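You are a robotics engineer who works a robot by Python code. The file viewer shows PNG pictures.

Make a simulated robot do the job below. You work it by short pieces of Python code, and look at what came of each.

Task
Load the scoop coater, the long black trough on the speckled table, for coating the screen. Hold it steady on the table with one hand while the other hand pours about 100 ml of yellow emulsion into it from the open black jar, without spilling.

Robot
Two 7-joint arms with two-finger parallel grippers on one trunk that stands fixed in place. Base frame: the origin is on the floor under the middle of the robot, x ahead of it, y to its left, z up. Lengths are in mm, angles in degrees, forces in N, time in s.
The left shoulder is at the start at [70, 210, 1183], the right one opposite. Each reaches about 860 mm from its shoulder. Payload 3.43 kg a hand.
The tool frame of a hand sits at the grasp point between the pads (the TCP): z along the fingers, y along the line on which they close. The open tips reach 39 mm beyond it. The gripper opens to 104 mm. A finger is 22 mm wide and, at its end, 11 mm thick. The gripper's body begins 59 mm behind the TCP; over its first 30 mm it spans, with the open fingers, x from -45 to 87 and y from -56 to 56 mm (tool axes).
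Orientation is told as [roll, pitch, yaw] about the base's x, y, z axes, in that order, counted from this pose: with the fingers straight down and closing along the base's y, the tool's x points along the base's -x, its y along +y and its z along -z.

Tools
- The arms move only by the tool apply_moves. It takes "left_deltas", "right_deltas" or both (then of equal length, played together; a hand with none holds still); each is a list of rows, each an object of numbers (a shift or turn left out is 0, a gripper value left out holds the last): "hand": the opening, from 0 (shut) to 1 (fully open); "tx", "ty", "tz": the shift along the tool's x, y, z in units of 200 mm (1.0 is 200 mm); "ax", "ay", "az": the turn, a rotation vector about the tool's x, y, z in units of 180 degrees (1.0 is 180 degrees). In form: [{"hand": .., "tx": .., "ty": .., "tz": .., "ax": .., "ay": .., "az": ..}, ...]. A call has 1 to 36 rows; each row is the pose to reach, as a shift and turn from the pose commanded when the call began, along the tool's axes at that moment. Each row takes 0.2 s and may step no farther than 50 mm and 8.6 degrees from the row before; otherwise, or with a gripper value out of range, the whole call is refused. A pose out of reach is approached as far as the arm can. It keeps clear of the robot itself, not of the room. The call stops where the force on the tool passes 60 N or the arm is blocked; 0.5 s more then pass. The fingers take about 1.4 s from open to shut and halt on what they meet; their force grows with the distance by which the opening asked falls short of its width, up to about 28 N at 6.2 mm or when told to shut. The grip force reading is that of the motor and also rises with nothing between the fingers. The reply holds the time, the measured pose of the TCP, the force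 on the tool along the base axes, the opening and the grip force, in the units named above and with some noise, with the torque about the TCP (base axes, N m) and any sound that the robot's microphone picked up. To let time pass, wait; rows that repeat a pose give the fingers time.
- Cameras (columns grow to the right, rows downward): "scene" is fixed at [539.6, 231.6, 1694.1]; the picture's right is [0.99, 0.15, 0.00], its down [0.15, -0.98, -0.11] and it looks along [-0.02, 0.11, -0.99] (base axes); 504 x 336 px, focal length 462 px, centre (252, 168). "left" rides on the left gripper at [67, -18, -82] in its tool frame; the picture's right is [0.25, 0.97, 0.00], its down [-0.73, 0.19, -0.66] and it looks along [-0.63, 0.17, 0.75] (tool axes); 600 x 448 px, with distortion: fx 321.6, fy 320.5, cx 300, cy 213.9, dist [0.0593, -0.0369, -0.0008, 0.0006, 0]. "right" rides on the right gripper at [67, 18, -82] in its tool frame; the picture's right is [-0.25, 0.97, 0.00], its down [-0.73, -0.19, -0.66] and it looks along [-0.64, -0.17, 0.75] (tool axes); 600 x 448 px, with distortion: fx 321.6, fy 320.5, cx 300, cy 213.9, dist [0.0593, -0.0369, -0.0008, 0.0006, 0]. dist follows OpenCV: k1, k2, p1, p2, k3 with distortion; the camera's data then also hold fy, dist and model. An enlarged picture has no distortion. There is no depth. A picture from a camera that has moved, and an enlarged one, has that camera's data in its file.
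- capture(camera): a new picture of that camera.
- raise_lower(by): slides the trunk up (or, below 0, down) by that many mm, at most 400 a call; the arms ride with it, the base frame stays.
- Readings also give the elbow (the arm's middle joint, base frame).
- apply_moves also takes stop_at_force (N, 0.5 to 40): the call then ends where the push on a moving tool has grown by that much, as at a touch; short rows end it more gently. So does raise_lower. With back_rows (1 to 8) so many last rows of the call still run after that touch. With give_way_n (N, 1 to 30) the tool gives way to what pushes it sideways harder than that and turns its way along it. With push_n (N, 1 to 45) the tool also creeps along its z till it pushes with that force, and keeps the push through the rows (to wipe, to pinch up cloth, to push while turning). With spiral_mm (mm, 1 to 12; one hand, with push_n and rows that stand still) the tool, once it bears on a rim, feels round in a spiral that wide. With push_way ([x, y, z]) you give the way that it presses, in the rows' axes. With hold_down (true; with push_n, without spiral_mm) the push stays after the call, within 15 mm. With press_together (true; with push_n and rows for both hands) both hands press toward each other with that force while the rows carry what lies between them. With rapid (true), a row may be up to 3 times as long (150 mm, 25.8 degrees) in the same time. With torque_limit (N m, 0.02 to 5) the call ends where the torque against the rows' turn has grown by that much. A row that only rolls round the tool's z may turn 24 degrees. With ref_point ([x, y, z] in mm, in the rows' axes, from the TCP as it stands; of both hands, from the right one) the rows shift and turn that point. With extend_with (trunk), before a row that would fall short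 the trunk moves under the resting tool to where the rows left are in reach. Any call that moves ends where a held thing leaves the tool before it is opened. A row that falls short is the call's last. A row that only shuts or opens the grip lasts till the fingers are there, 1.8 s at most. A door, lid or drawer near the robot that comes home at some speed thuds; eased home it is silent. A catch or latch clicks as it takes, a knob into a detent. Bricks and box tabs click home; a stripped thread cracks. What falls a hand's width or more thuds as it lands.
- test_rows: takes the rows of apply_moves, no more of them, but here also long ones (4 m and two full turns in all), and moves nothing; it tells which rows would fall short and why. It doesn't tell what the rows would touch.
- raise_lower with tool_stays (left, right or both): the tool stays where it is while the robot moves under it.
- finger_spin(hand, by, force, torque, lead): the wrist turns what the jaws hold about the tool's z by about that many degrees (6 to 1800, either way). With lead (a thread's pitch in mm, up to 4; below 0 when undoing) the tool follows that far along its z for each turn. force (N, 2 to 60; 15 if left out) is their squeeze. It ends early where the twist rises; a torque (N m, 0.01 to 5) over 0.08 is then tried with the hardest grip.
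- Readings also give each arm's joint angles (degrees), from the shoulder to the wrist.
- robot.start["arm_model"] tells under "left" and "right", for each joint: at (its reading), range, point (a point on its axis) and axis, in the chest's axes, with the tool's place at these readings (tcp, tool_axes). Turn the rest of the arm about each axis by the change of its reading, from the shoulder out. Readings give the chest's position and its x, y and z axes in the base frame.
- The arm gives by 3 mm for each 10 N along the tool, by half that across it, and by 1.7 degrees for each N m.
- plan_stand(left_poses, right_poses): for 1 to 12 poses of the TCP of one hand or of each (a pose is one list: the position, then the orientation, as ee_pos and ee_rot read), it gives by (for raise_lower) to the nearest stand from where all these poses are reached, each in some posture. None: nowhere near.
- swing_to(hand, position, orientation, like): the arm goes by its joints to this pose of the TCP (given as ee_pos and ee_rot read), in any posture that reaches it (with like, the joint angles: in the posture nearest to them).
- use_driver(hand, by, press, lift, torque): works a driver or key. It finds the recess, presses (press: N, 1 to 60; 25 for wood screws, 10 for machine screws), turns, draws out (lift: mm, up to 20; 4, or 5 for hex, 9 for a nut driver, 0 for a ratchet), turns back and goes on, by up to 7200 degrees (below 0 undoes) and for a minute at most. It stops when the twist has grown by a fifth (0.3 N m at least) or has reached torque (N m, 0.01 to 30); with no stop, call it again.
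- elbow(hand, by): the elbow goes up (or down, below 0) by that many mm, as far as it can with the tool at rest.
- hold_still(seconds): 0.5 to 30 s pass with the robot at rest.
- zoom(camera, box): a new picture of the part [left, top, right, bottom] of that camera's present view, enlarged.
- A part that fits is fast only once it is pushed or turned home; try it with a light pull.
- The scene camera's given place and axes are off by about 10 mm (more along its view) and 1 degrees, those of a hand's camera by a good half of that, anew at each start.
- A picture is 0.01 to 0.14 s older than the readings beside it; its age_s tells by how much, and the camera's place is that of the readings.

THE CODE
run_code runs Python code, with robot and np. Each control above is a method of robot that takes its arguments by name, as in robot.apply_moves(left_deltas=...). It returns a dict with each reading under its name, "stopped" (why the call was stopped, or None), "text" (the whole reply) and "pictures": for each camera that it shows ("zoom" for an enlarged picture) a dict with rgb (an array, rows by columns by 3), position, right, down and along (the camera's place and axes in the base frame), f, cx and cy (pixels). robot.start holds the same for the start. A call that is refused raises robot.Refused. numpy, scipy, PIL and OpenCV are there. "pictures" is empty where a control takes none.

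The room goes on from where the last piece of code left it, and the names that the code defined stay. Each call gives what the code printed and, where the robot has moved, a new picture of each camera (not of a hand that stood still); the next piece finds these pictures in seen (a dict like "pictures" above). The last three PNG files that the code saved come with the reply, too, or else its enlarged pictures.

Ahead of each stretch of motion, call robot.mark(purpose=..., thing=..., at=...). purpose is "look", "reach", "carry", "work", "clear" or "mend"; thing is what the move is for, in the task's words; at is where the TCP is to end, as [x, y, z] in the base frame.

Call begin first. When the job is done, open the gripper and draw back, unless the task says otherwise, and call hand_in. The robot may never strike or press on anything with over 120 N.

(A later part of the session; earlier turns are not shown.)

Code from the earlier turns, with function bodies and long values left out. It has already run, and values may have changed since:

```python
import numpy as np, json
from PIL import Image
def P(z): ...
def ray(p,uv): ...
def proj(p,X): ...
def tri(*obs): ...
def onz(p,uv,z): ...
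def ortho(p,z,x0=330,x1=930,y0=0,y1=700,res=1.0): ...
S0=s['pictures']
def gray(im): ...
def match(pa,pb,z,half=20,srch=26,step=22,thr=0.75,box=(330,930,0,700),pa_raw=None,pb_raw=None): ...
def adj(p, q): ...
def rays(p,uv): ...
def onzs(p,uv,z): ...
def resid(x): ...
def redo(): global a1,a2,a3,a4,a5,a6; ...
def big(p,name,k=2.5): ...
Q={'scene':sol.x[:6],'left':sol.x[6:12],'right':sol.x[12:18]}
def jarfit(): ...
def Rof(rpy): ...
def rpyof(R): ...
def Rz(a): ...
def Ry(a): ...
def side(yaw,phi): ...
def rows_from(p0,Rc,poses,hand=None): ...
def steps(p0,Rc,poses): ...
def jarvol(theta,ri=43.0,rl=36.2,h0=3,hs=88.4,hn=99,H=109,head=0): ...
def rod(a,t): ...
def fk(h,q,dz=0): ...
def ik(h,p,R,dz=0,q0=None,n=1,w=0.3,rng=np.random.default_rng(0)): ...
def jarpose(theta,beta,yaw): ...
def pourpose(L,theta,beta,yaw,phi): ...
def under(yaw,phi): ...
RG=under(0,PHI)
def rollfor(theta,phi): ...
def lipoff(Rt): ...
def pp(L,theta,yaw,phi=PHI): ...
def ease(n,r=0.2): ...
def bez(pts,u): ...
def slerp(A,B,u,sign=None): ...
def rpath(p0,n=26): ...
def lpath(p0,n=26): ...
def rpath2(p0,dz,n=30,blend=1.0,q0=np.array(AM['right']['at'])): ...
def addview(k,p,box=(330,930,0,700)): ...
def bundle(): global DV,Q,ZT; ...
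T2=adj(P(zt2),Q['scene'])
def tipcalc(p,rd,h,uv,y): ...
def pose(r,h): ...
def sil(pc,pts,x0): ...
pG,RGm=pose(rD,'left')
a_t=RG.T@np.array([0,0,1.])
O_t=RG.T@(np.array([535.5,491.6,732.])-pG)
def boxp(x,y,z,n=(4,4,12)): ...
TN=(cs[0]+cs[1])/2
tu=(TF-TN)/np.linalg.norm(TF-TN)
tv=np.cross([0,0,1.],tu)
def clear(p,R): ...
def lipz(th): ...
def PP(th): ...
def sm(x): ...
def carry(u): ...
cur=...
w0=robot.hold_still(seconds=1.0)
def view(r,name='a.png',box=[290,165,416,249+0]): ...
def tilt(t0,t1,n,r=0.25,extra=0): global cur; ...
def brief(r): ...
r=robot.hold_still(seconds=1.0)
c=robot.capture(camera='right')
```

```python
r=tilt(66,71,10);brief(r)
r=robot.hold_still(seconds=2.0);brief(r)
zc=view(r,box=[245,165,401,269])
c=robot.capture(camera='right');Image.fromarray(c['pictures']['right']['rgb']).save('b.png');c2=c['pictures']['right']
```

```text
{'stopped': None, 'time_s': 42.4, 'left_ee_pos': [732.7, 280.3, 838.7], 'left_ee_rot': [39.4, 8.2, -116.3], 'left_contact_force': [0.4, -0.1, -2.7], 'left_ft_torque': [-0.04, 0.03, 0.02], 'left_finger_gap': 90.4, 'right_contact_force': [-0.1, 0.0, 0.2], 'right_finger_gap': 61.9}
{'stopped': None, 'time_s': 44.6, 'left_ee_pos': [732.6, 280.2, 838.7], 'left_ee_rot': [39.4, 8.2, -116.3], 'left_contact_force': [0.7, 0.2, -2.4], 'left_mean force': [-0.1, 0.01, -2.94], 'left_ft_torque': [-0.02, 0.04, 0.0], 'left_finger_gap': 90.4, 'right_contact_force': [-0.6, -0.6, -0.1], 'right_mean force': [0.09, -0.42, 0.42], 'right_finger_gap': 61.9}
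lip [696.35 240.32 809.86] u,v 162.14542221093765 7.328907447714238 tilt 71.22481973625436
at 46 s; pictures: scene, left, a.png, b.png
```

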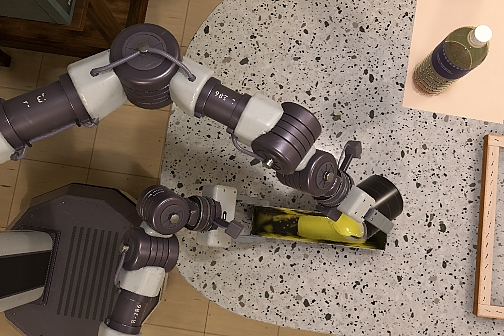

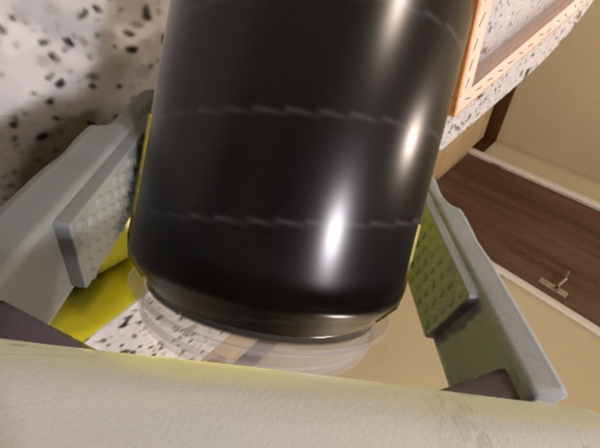

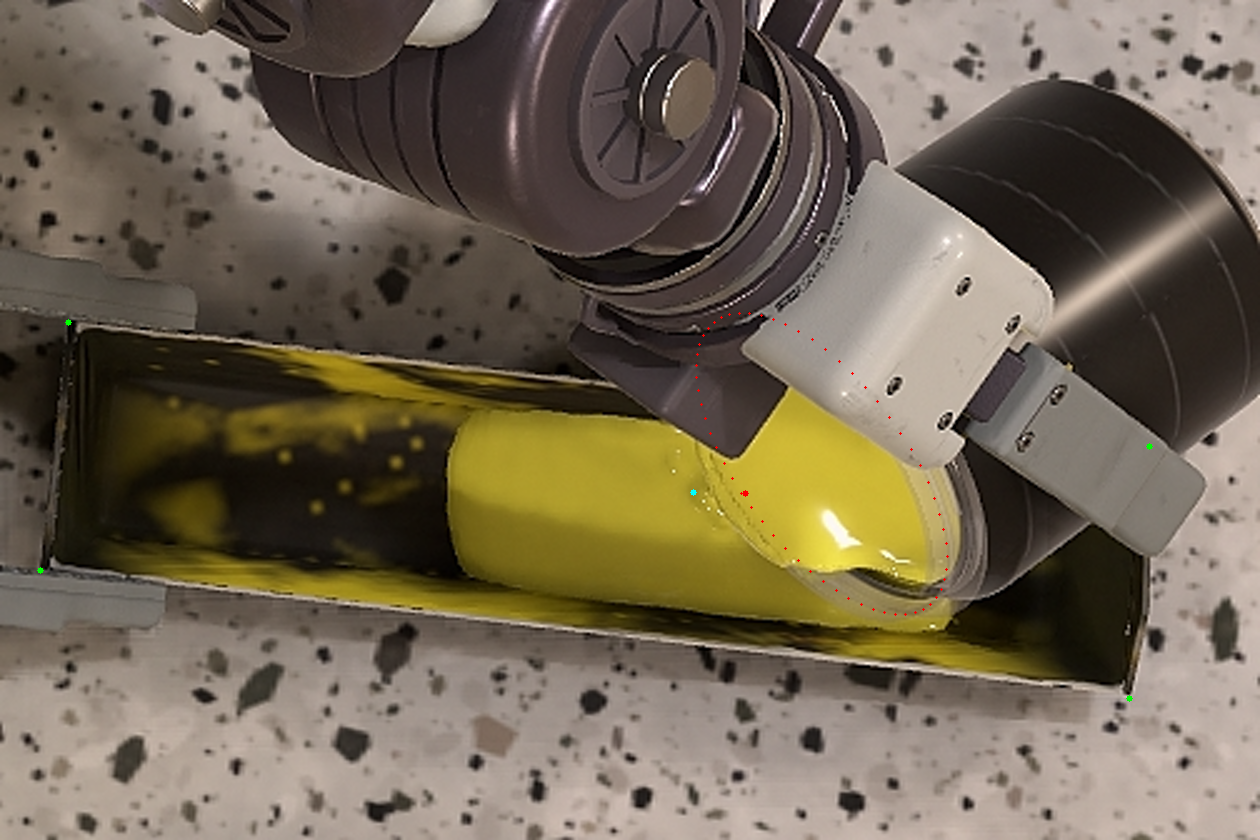

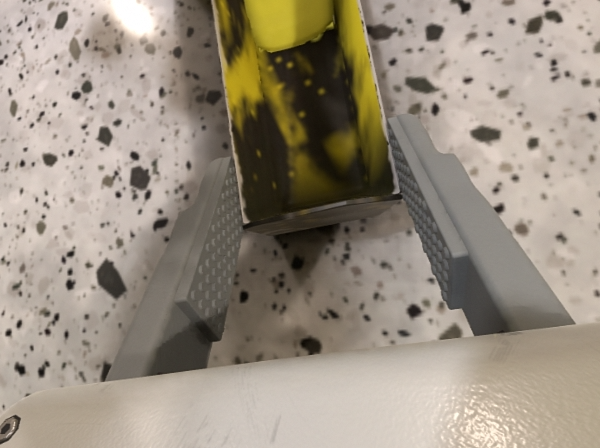

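```python
r=robot.hold_still(seconds=3.0);brief(r)
zr=robot.zoom(camera='right',box=[200,0,400,150]);zs_=robot.zoom(camera='scene',box=[262,190,388,274])
big(P(zr),'b.png',2);big(P(zs_),'a.png',3)
for X in (tri((T2,(922/2.5,335/2.5)),(a5,(313,268))),tri((T2,(897/2.5,612/2.5)),(a4,(289,336)))): print(X,(X[0]-TN)@tu,(X[0]-TN)@tv)
```

```text
{'stopped': None, 'time_s': 51.1, 'left_ee_pos': [732.6, 280.2, 838.7], 'left_ee_rot': [39.4, 8.2, -116.3], 'left_contact_force': [-0.9, -0.8, -2.1], 'left_mean force': [0.02, -0.05, -2.71], 'left_ft_torque': [0.0, 0.04, -0.01], 'left_finger_gap': 90.4, 'right_contact_force': [0.5, -0.5, 0.6], 'right_mean force': [0.21, -0.58, 0.36], 'right_finger_gap': 61.9}
(array([786.6, 254.7, 735.6]), [0.1, 0.1]) 252.81066124792983 18.788536185648834
(array([787.4, 217.5, 736.3]), [0.3, 0.3]) 252.4093698770712 -18.417900962184525
at 52 s; pictures: scene, b.png, a.png
```

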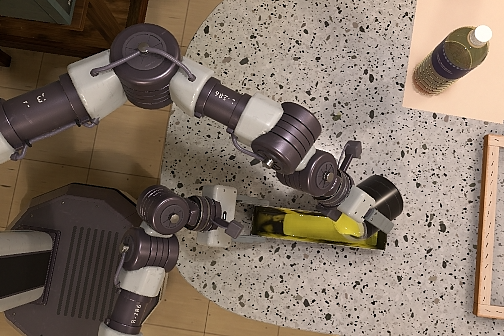

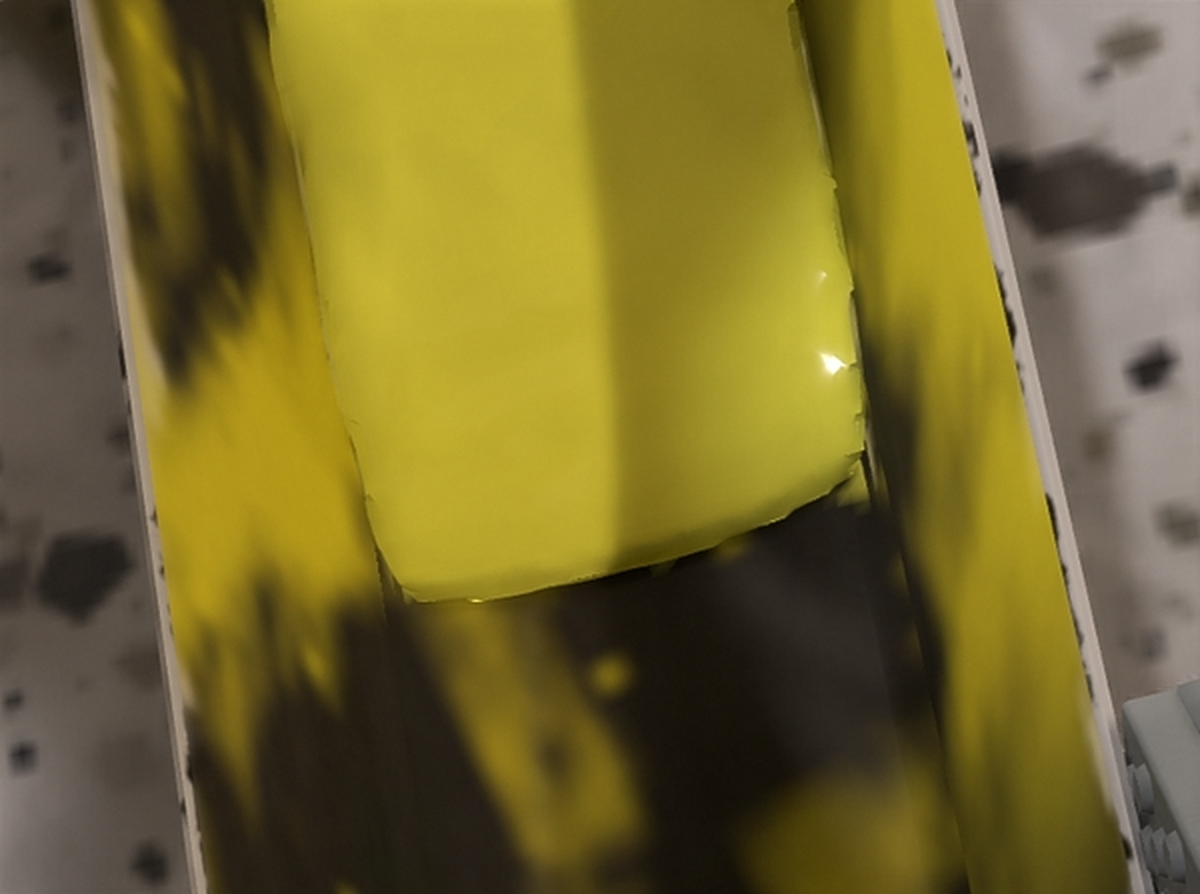

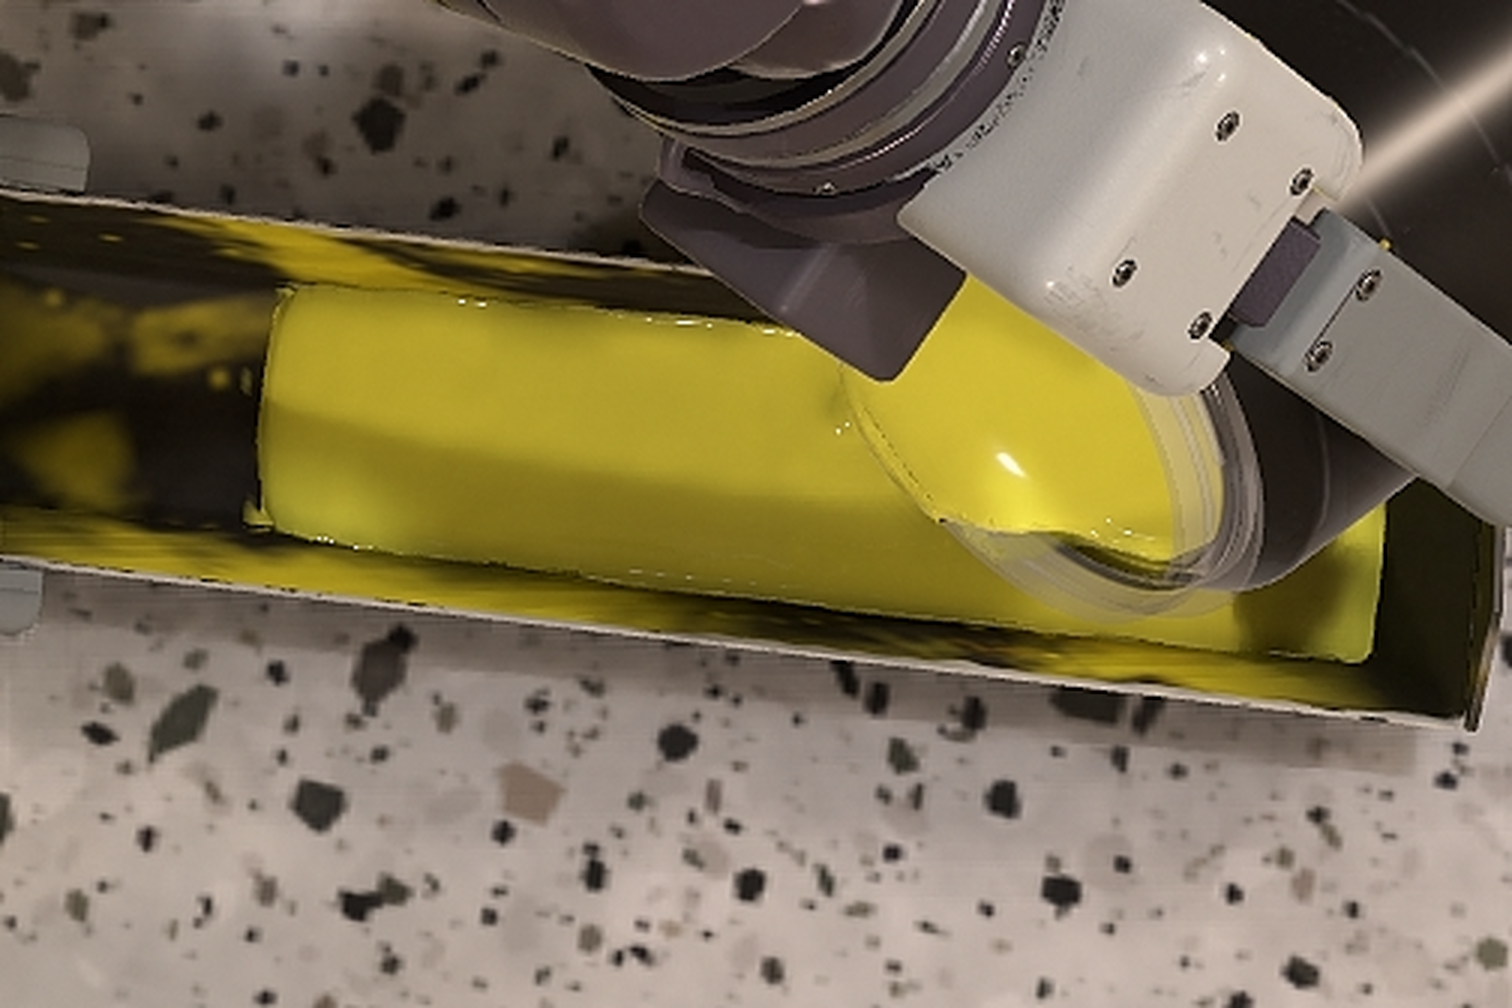

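```python
zr0,zs0=zr,zs_
r=robot.hold_still(seconds=3.0);brief(r)
zr=robot.zoom(camera='right',box=[160,0,460,225]);zs_=robot.zoom(camera='scene',box=[245,180,395,280])
big(P(zr),'b.png',2.5);big(P(zs_),'a.png',3)
cR=adj(P(zr0),Q['right']);cS=adj(P(zs0),Q['scene'])
def onv(c,uv,v):
    o,d=ray(c,uv);X=o+d*(v-(o-TN)@tv)/(d@tv);return round((X-TN)@tu,1),round(X[2],1)
def uvz(c,uv,z):
    X=onz(c,uv,z);return round((X-TN)@tu,1),round((X-TN)@tv,1)
print('cam',(cR['position']-TN)@tu,(cR['position']-TN)@tv,cR['position'][2])
for uv in ((72,0),(193,893),(957,0),(1148,893)): print('rim',uvz(cR,np.array(uv)/2,767.5))
for uv in ((268,0),(318,280),(365,490),(797,0),(852,280),(612,674)): print(uv,[uvz(cR,np.array(uv)/2,z) for z in (736,746)])
for uv in ((400,295),(400,550),(520,303),(520,565),(700,322),(700,590),(217,379)): print('S',uvz(cS,np.array(uv)/3,744))
```

```text
{'stopped': None, 'time_s': 57.1, 'left_ee_pos': [732.6, 280.2, 838.8], 'left_ee_rot': [39.4, 8.2, -116.3], 'left_contact_force': [-0.2, -0.2, -1.5], 'left_mean force': [-0.03, 0.06, -2.56], 'left_ft_torque': [-0.05, 0.07, -0.03], 'left_finger_gap': 90.4, 'right_contact_force': [0.8, -0.7, 0.7], 'right_mean force': [-0.03, -0.4, 0.42], 'right_finger_gap': 61.9}
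cam -20.121972670091324 -13.235804189760227 884.8702104395248
rim (np.float64(100.2), np.float64(30.6))
rim (np.float64(30.9), np.float64(30.4))
rim (np.float64(79.1), np.float64(-30.0))
rim (np.float64(16.7), np.float64(-29.6))
(268, 0) [(np.float64(126.1), np.float64(23.9)), (np.float64(116.3), np.float64(21.4))]
(318, 280) [(np.float64(97.4), np.float64(23.3)), (np.float64(89.5), np.float64(20.8))]
(365, 490) [(np.float64(76.7), np.float64(22.0)), (np.float64(70.2), np.float64(19.6))]
(797, 0) [(np.float64(110.2), np.float64(-21.7)), (np.float64(101.4), np.float64(-21.1))]
(852, 280) [(np.float64(83.4), np.float64(-21.5)), (np.float64(76.5), np.float64(-20.9))]
(612, 674) [(np.float64(54.7), np.float64(3.7)), (np.float64(49.7), np.float64(2.6))]
S (np.float64(86.8), np.float64(21.7))
S (np.float64(91.2), np.float64(-21.0))
S (np.float64(107.2), np.float64(22.7))
S (np.float64(111.6), np.float64(-21.1))
S (np.float64(137.8), np.float64(23.0))
S (np.float64(142.2), np.float64(-21.8))
S (np.float64(57.4), np.float64(4.0))
at 58 s; pictures: scene, b.png, a.png
```

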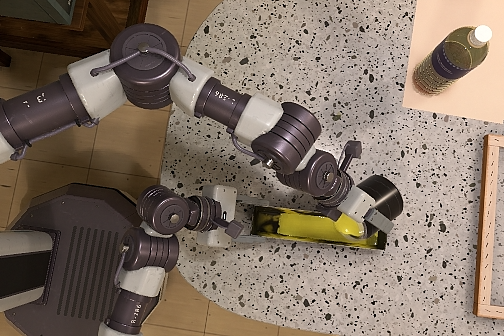

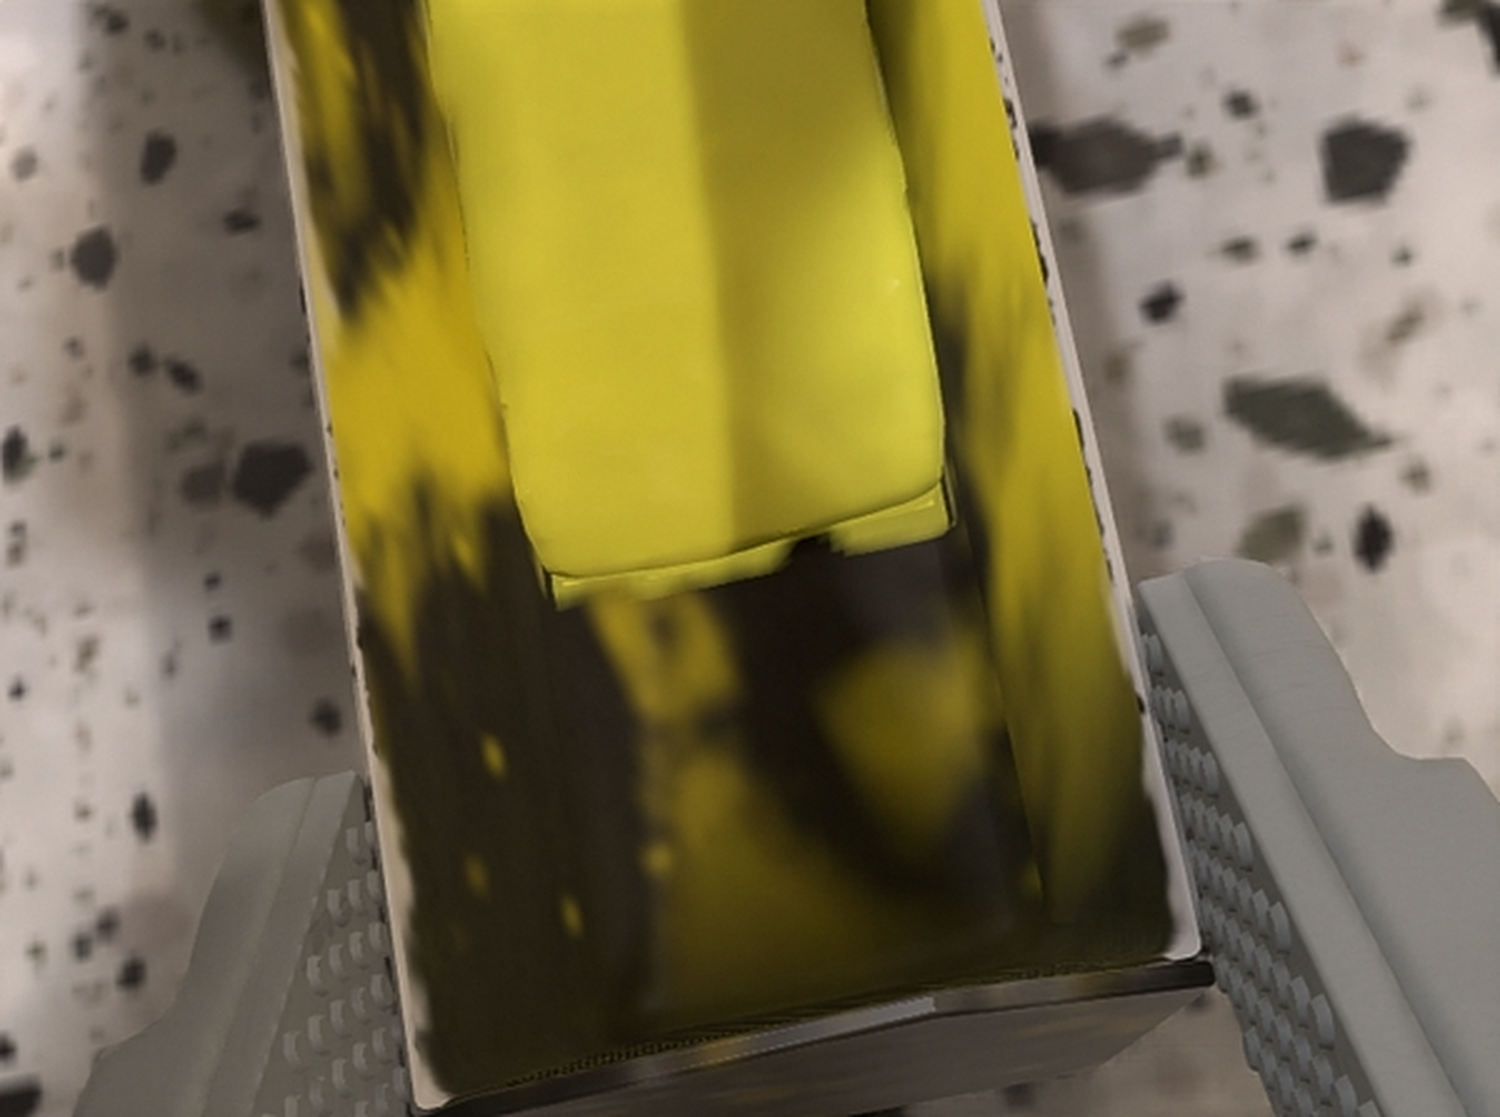

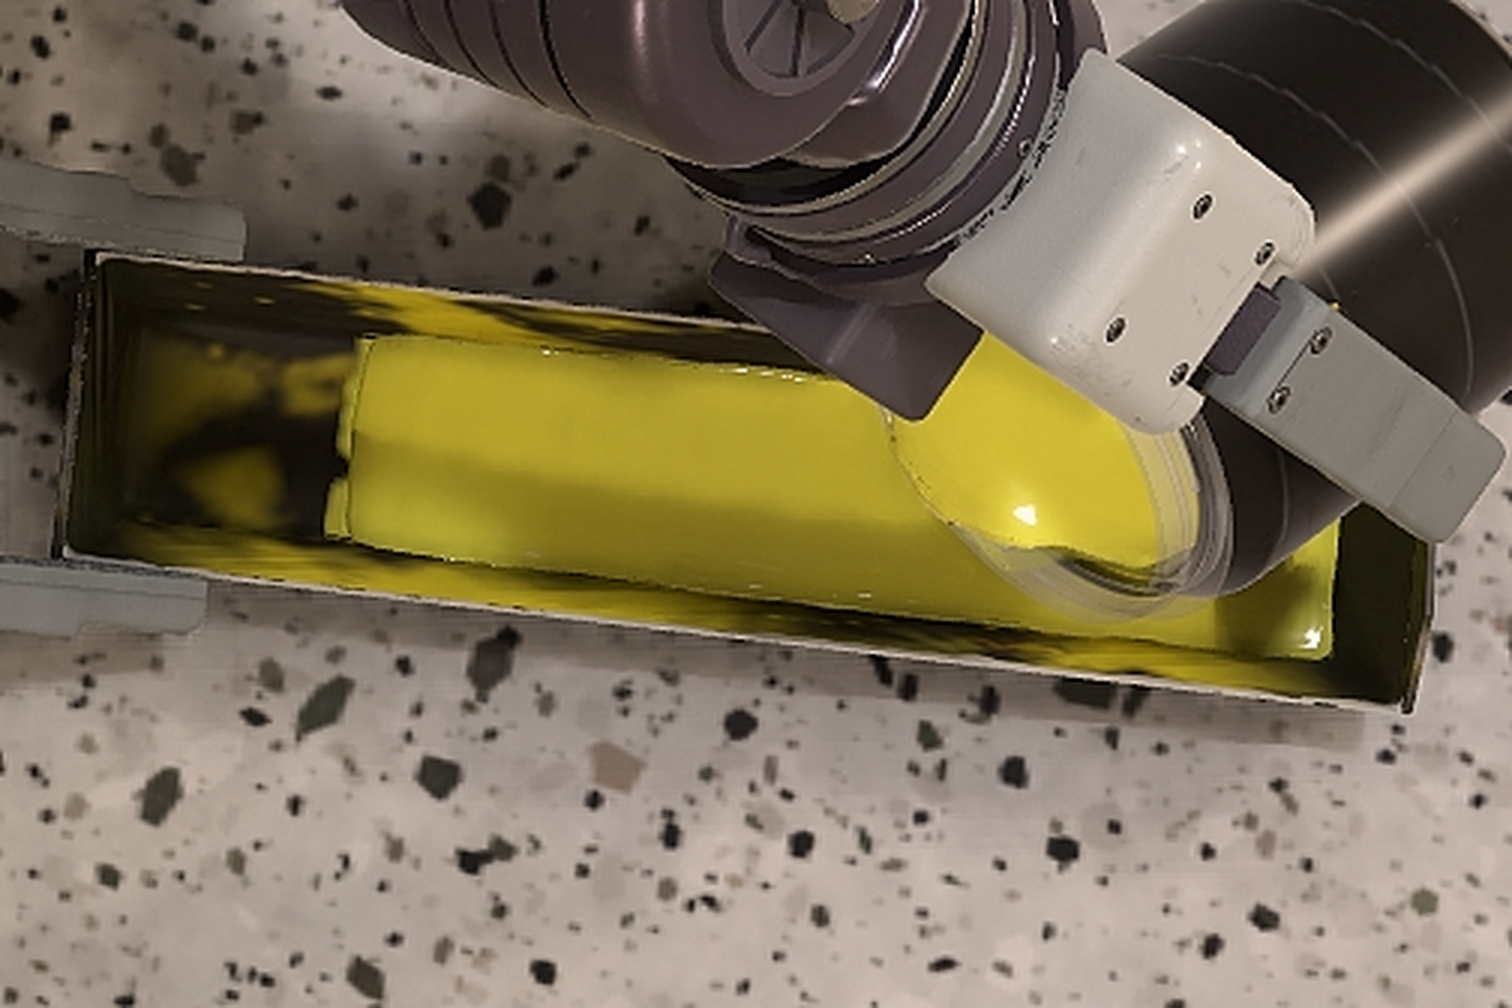

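```python
r=tilt(71,72.2,3,0.3)
r=robot.hold_still(seconds=3.0);brief(r)
zr=robot.zoom(camera='right',box=[160,0,460,225]);zs_=robot.zoom(camera='scene',box=[245,180,395,280])
big(P(zr),'b.png',2.5);big(P(zs_),'a.png',3)
```

```text
{'stopped': None, 'time_s': 64.1, 'left_ee_pos': [731.0, 278.3, 838.9], 'left_ee_rot': [39.1, 9.0, -118.1], 'left_contact_force': [-1.0, -0.8, -2.4], 'left_mean force': [0.02, -0.02, -2.48], 'left_ft_torque': [-0.01, -0.02, 0.01], 'left_finger_gap': 90.4, 'right_contact_force': [0.6, -1.2, 0.1], 'right_mean force': [0.3, -0.52, 0.18], 'right_finger_gap': 61.9}
at 65 s; pictures: scene, b.png, a.png
```

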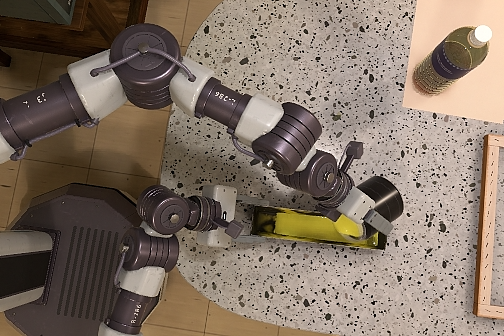

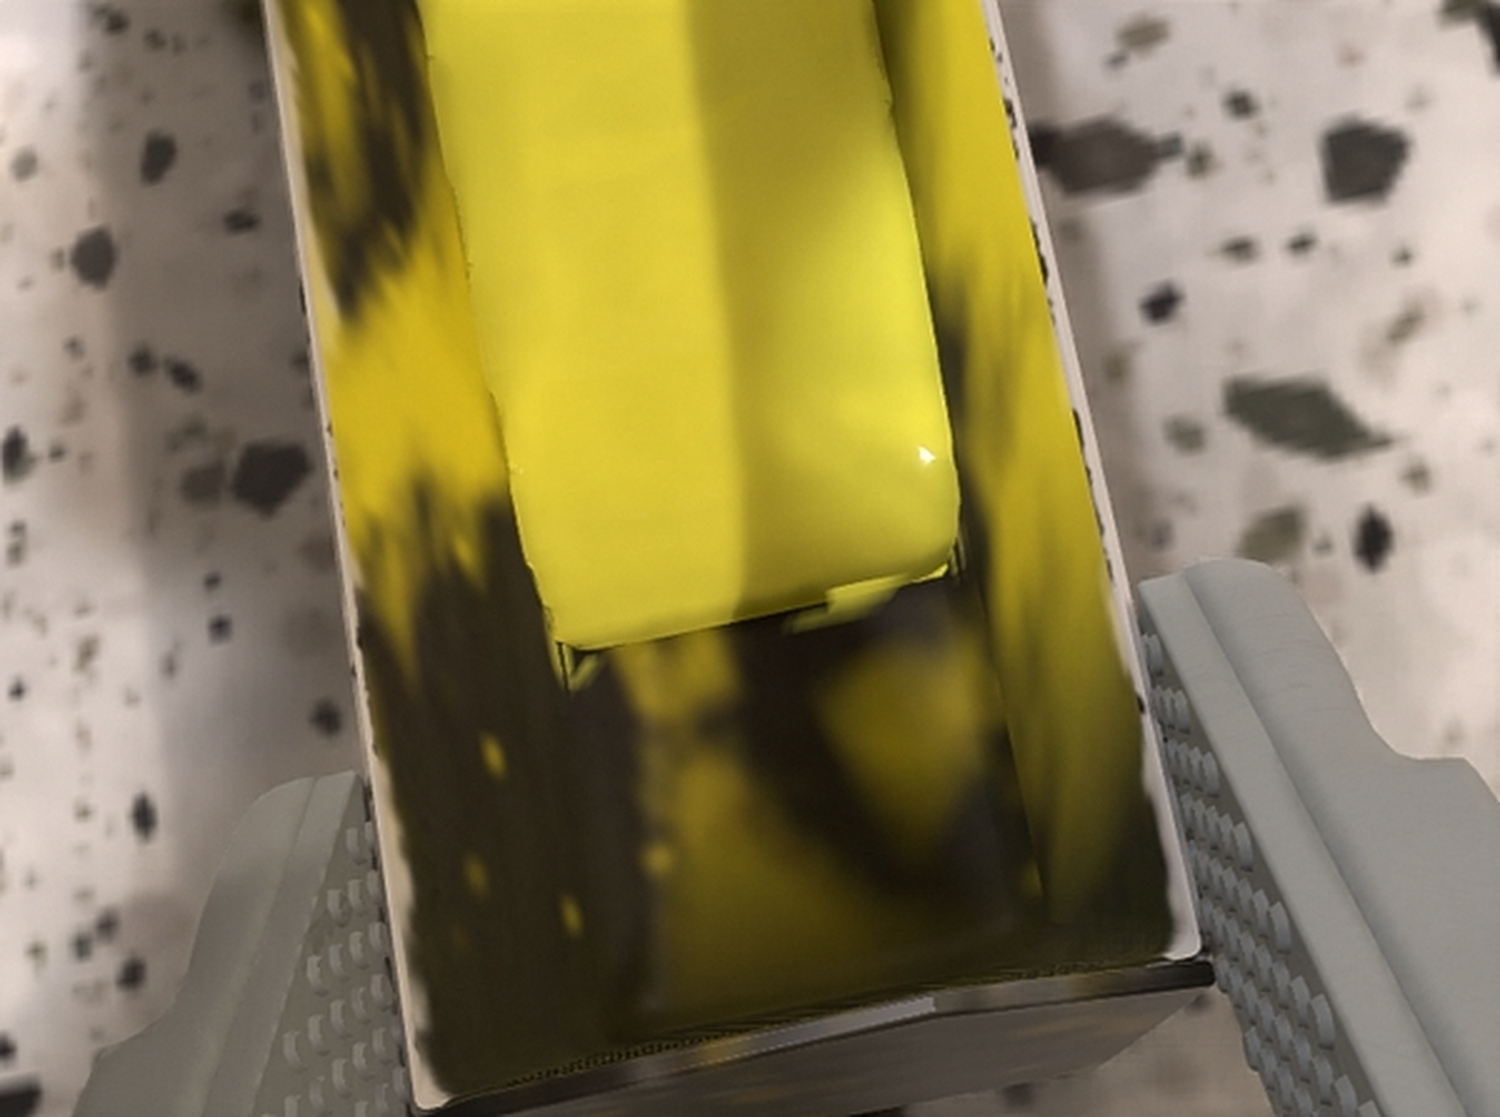

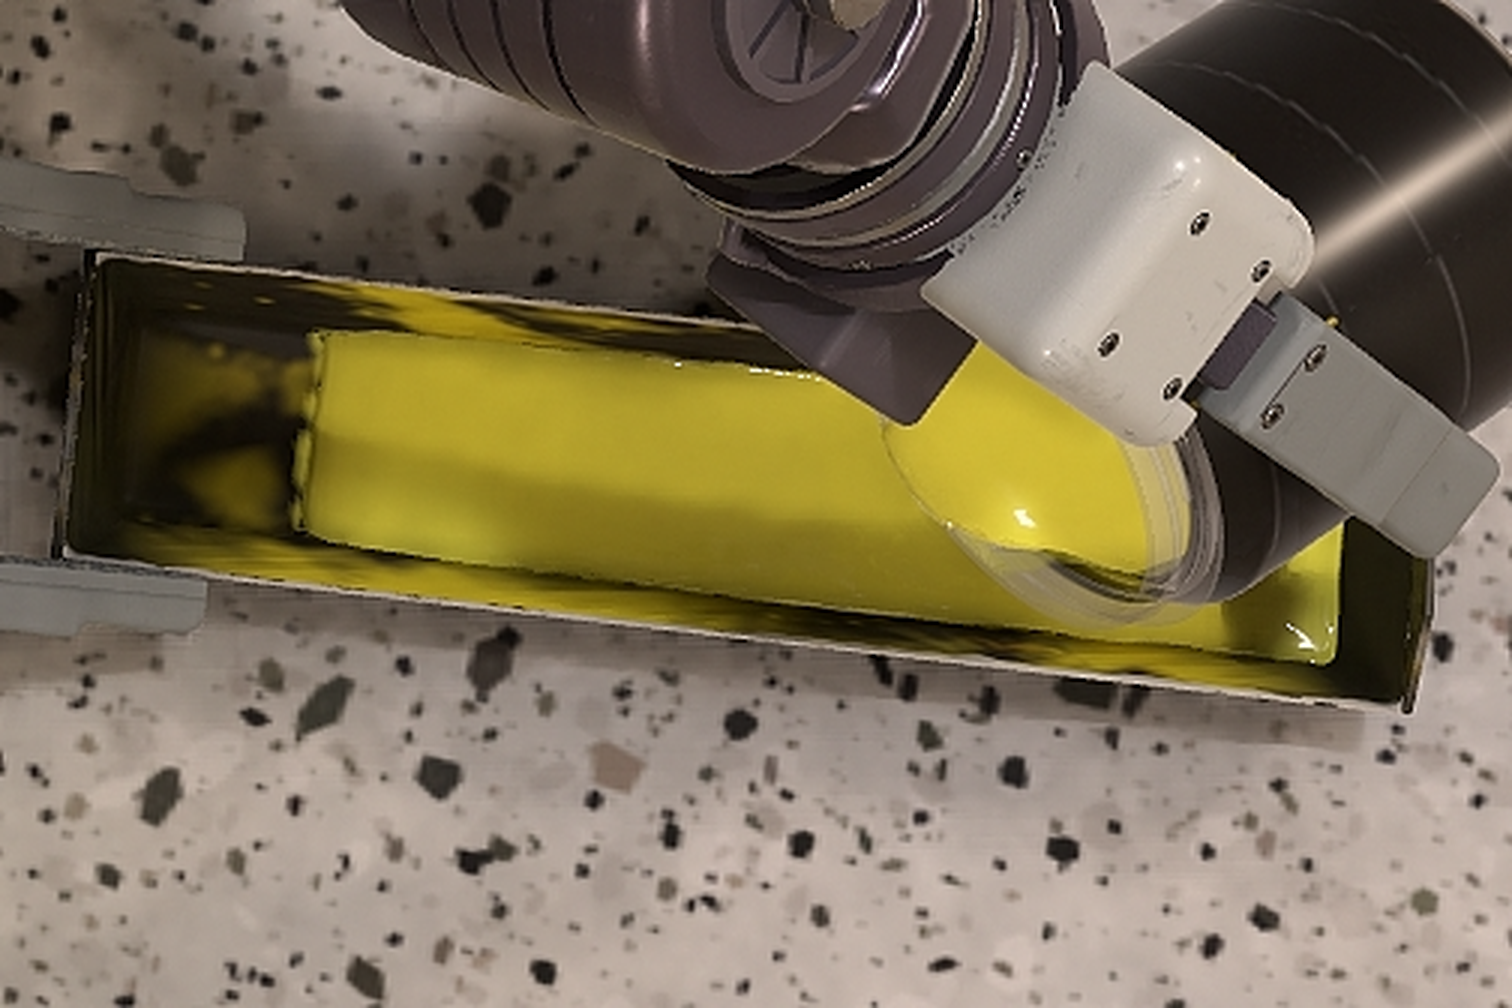

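```python
robot.mark(purpose='work',thing='pour yellow emulsion into the scoop coater',at=[float(v) for v in PP(45)[0]])
r=robot.hold_still(seconds=1.0);brief(r)
r=tilt(72.2,45,12,0.3);brief(r)
r=robot.hold_still(seconds=3.0);brief(r);rF=r
zr=robot.zoom(camera='right',box=[160,0,460,225]);zs_=robot.zoom(camera='scene',box=[245,170,395,270])
big(P(zr),'b.png',2.5);big(P(zs_),'a.png',3)
```

```text
{'stopped': None, 'time_s': 66.2, 'left_ee_pos': [731.0, 278.4, 838.9], 'left_ee_rot': [39.1, 9.0, -118.1], 'left_contact_force': [0.1, -1.1, -2.0], 'left_mean force': [0.05, -0.1, -2.3], 'left_ft_torque': [-0.01, 0.06, 0.01], 'left_finger_gap': 90.4, 'right_contact_force': [-0.4, 0.4, 0.7], 'right_mean force': [0.12, -0.62, 0.37], 'right_finger_gap': 61.9}
{'stopped': None, 'time_s': 69.3, 'left_ee_pos': [710.1, 298.6, 841.3], 'left_ee_rot': [36.1, -19.4, -82.6], 'left_contact_force': [-0.6, 0.6, -3.1], 'left_ft_torque': [-0.01, 0.02, 0.0], 'left_finger_gap': 90.4, 'right_contact_force': [-0.2, -1.8, 0.8], 'right_finger_gap': 61.9}
{'stopped': None, 'time_s': 72.4, 'left_ee_pos': [710.2, 298.4, 841.2], 'left_ee_rot': [36.1, -19.4, -82.6], 'left_contact_force': [-0.1, -0.8, -3.2], 'left_mean force': [0.06, 0.02, -2.45], 'left_ft_torque': [-0.06, 0.02, 0.04], 'left_finger_gap': 90.4, 'right_contact_force': [-1.2, -0.2, -0.9], 'right_mean force': [0.2, -0.44, 0.29], 'right_finger_gap': 61.9}
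at 72 s; pictures: scene, left, b.png, a.png
```

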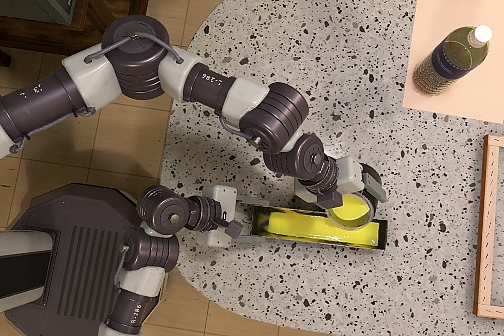

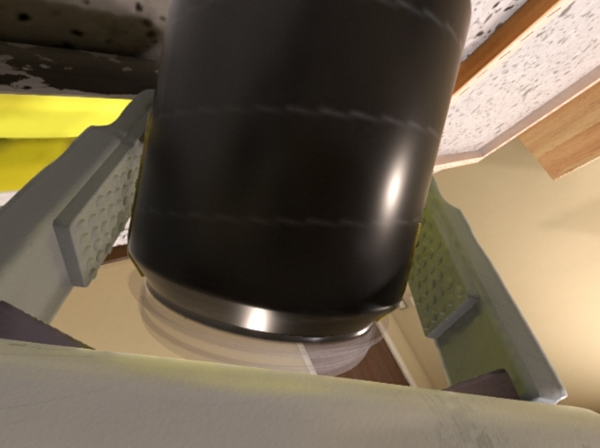

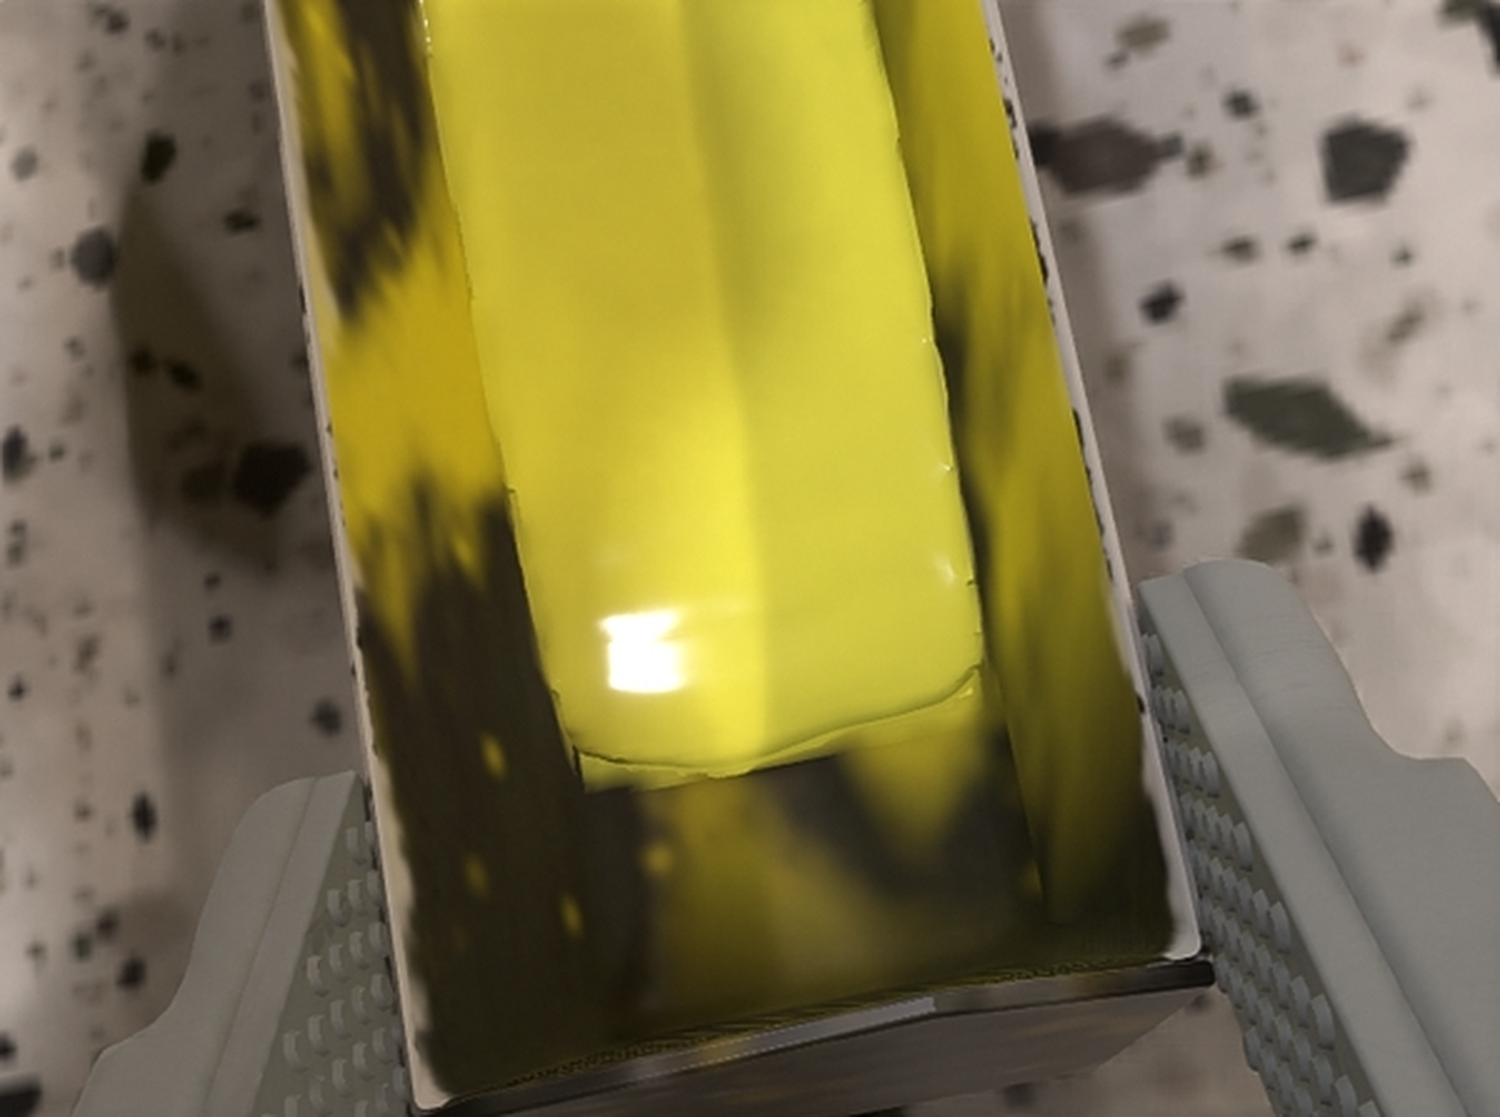

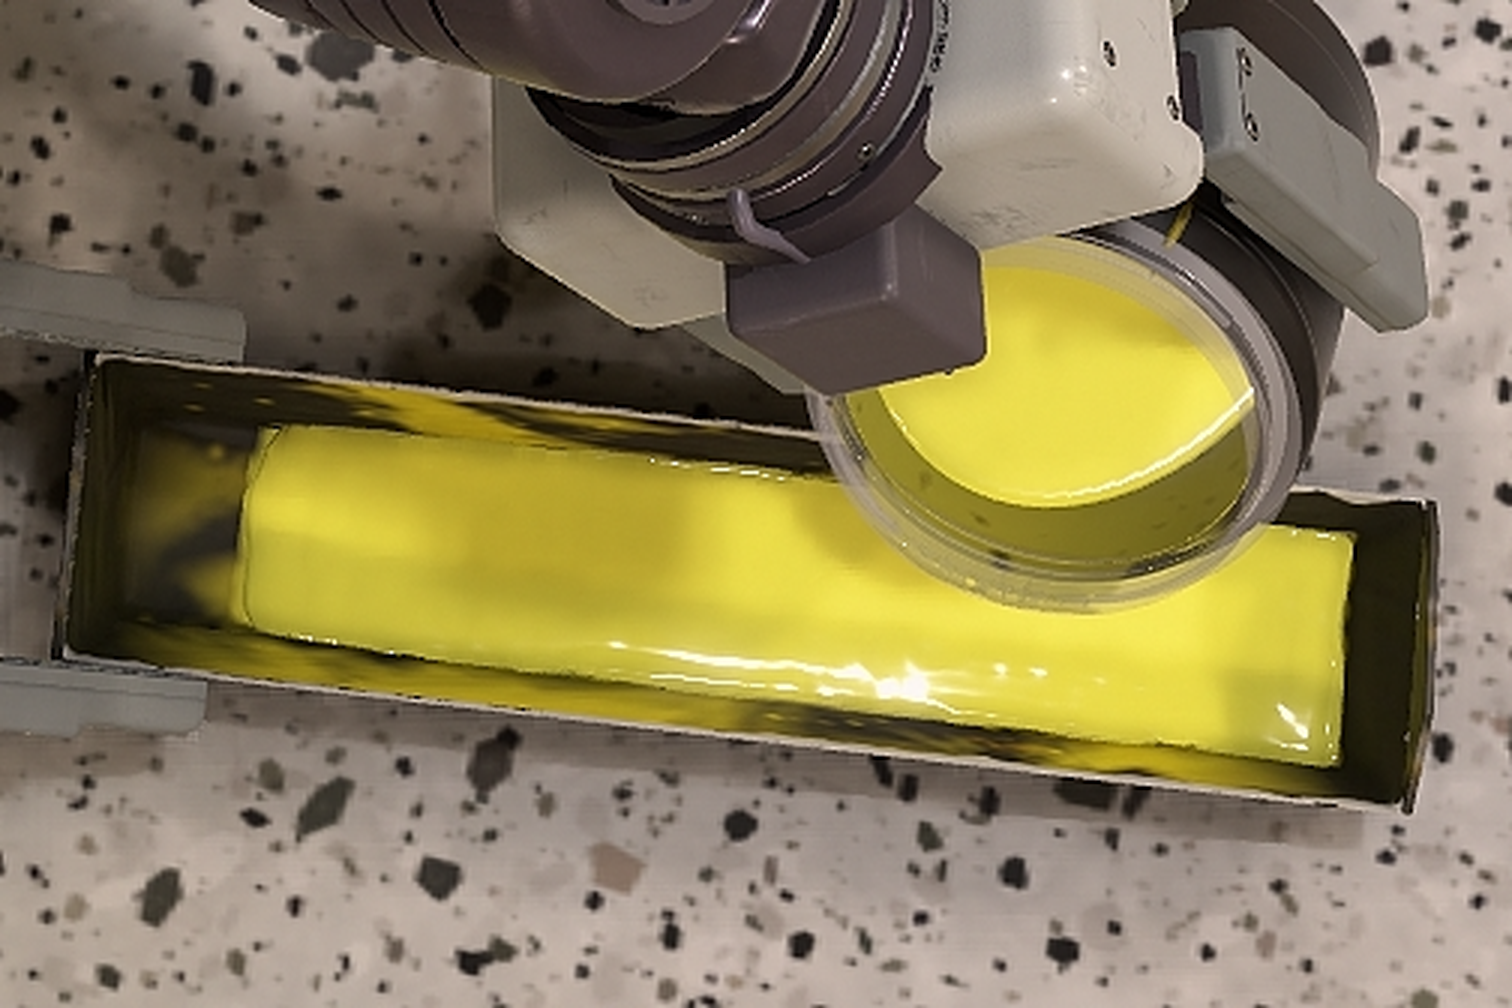

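```python
def zcam(box):
    k=504/(box[2]-box[0]);p=dict(S0['scene']);p.update(f=461.6*k,cx=(252-box[0])*k,cy=(168-box[1])*k);return adj(p,Q['scene'])
def level(rd,c,pts):
    p,R=pose(rd,'left');O=p+R@O_t+[0.5,-1.3,0];a=R@a_t;out=[]
    for uv in pts:
        o,d=ray(c,uv);w=o-O;wp=w-(w@a)*a;dp=d-(d@a)*a
        t=np.roots([dp@dp,2*wp@dp,wp@wp-43.2**2]).real.max();X=o+t*d;out.append((X[2]-O[2])/a[2])
    return np.array(out)
b=level(w0,zcam([280,175,406,259]),np.array([(705,501),(780,477),(850,430),(900,378)])/2.5)
a=level(rF,zcam([245,170,395,270]),np.array([(880,395),(930,465),(1030,506),(1130,490),(1200,452),(1252,403)])/3)
print(b,a,(b.mean()-a[2:].mean())*np.pi*43.2**2/1000,(b.mean()-a.mean())*np.pi*43.2**2/1000)
zs_=robot.zoom(camera='scene',box=[305,180,389,236]);big(P(zs_),'a.png',3)
```

```text
[51.8  51.02 49.94 48.6 ] [42.8  38.94 35.05 32.   29.71 25.66] 115.71063384167059 95.65661411153383
at 72 s; pictures: a.png
```

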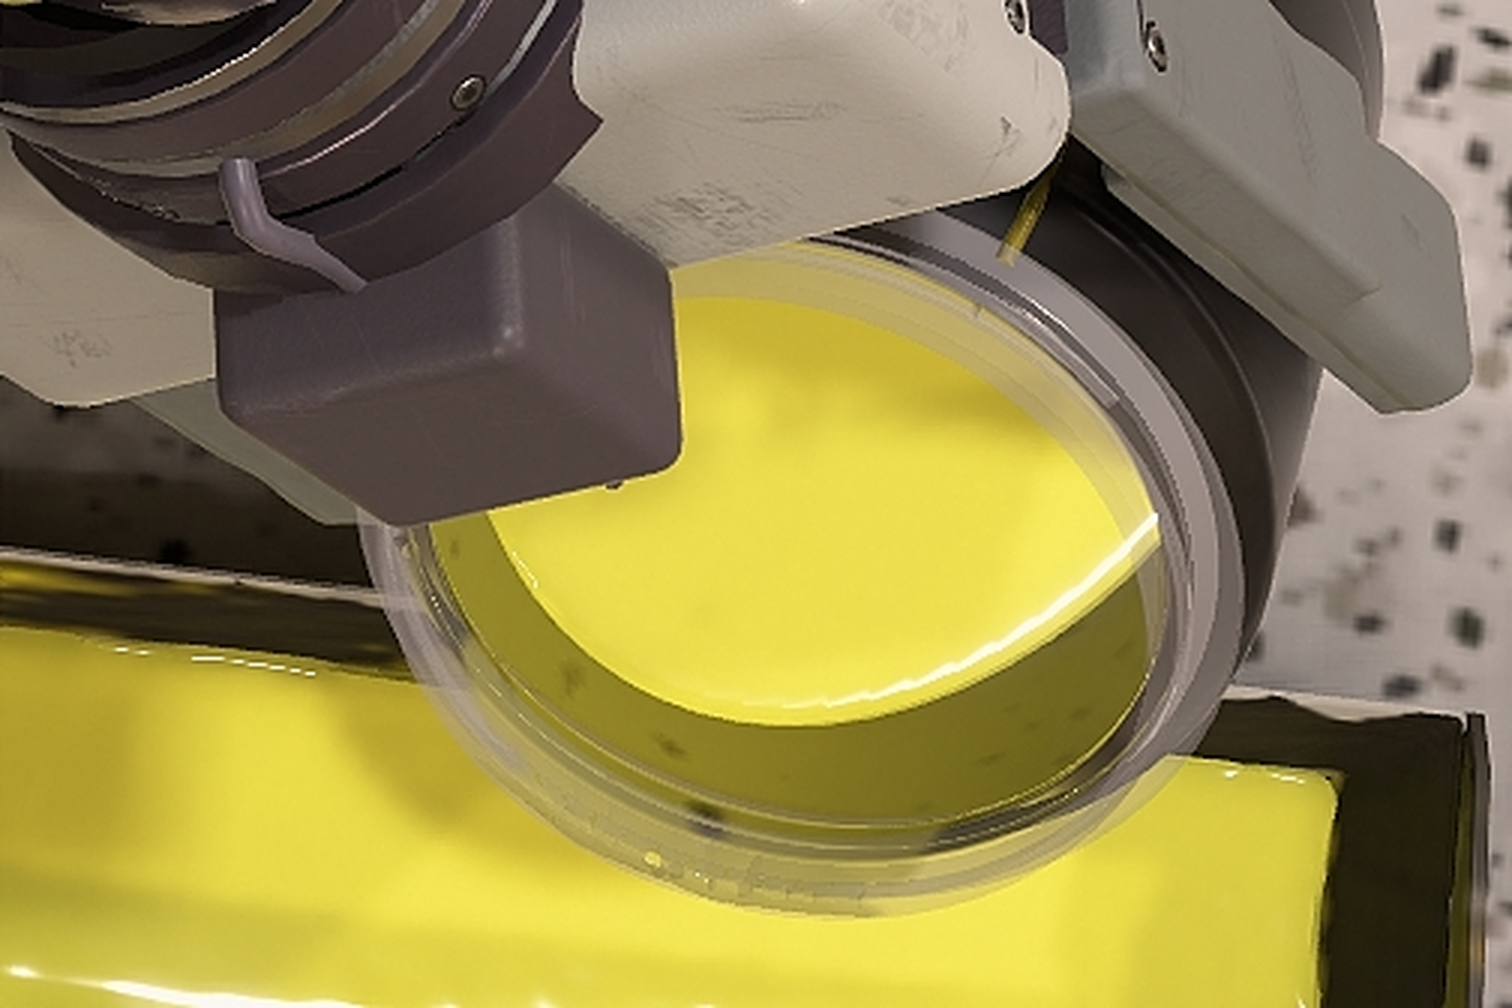

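```python
pl=[]
for u in ease(24,0.25):
    p,R=carry(1-u);pl.append((p+[0,0,4*u],R))
t=robot.test_rows(left_deltas=rows_from(cur[0],cur[1],pl))['text'];print(steps(cur[0],cur[1],pl),t)
if 'every row' in t:
    robot.mark(purpose='carry',thing='open black jar',at=[float(v) for v in pG])
    r=robot.apply_moves(left_deltas=rows_from(cur[0],cur[1],pl));brief(r);cur=pl[-1]
    dzz=r['left_ee_pos'][2]-pG[2]+2.5
    r=robot.apply_moves(left_deltas=rows_from(cur[0],cur[1],[(cur[0]-[0,0,dzz*k/4],RG) for k in (1,2,3,4)]),stop_at_force=3);print(r['text']);rG=r
```

```text
(np.float64(19.276354078026266), np.float64(5.392828582230156)) every row is in reach
{'stopped': None, 'time_s': 77.6, 'left_ee_pos': [525.6, 491.6, 803.1], 'left_ee_rot': [0.1, -55.3, 0.0], 'left_contact_force': [0.4, 0.4, -3.2], 'left_ft_torque': [0.0, 0.06, 0.01], 'left_finger_gap': 90.4, 'right_contact_force': [1.1, 0.2, -0.2], 'right_finger_gap': 61.9}
time_s: 78.9
left_ee_pos: [526.4, 492.5, 800.4]
left_ee_rot: [0.1, -55.2, 0.0]
left_contact_force: [0.4, 0.2, -2.1]
left_ft_torque: [0.01, 0.02, 0.03]
left_finger_gap: 90.4
left_grasp_force: 24.6
left_joint angles: [24.4, 85.7, -53.8, 106.3, -5.4, -20.1, 89.1]
left_elbow: [108.3, 560.8, 1064.5]
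right_ee_pos: [536.4, 229.8, 778.3]
right_ee_rot: [-0.2, 49.8, -178.0]
right_contact_force: [-1.2, -0.2, 0.4]
right_ft_torque: [0.03, -0.12, -0.08]
right_finger_gap: 61.9
right_grasp_force: 22.9
right_joint angles: [51.0, -17.6, -84.3, 71.7, 10.6, -87.5, -107.1]
right_elbow: [329.8, -74.8, 898.6]
left joints allow a turn about the tool's z of: [260.0, -80.0]
trunk travel left (down, up): [-598.0, 342.0]
chest position: [4.3, 3.3, 1102.6]
chest axes: [[1.0, 0.0, -0.0032], [0.0, 1.0, -0.0033], [0.0032, 0.0033, 1.0]]
stopped in row 4 (left hand): the force on the tool changed by as much as was asked; the commanded pose now lies on the row's line, as far along as the tool got
at 79 s; pictures: scene, left
```

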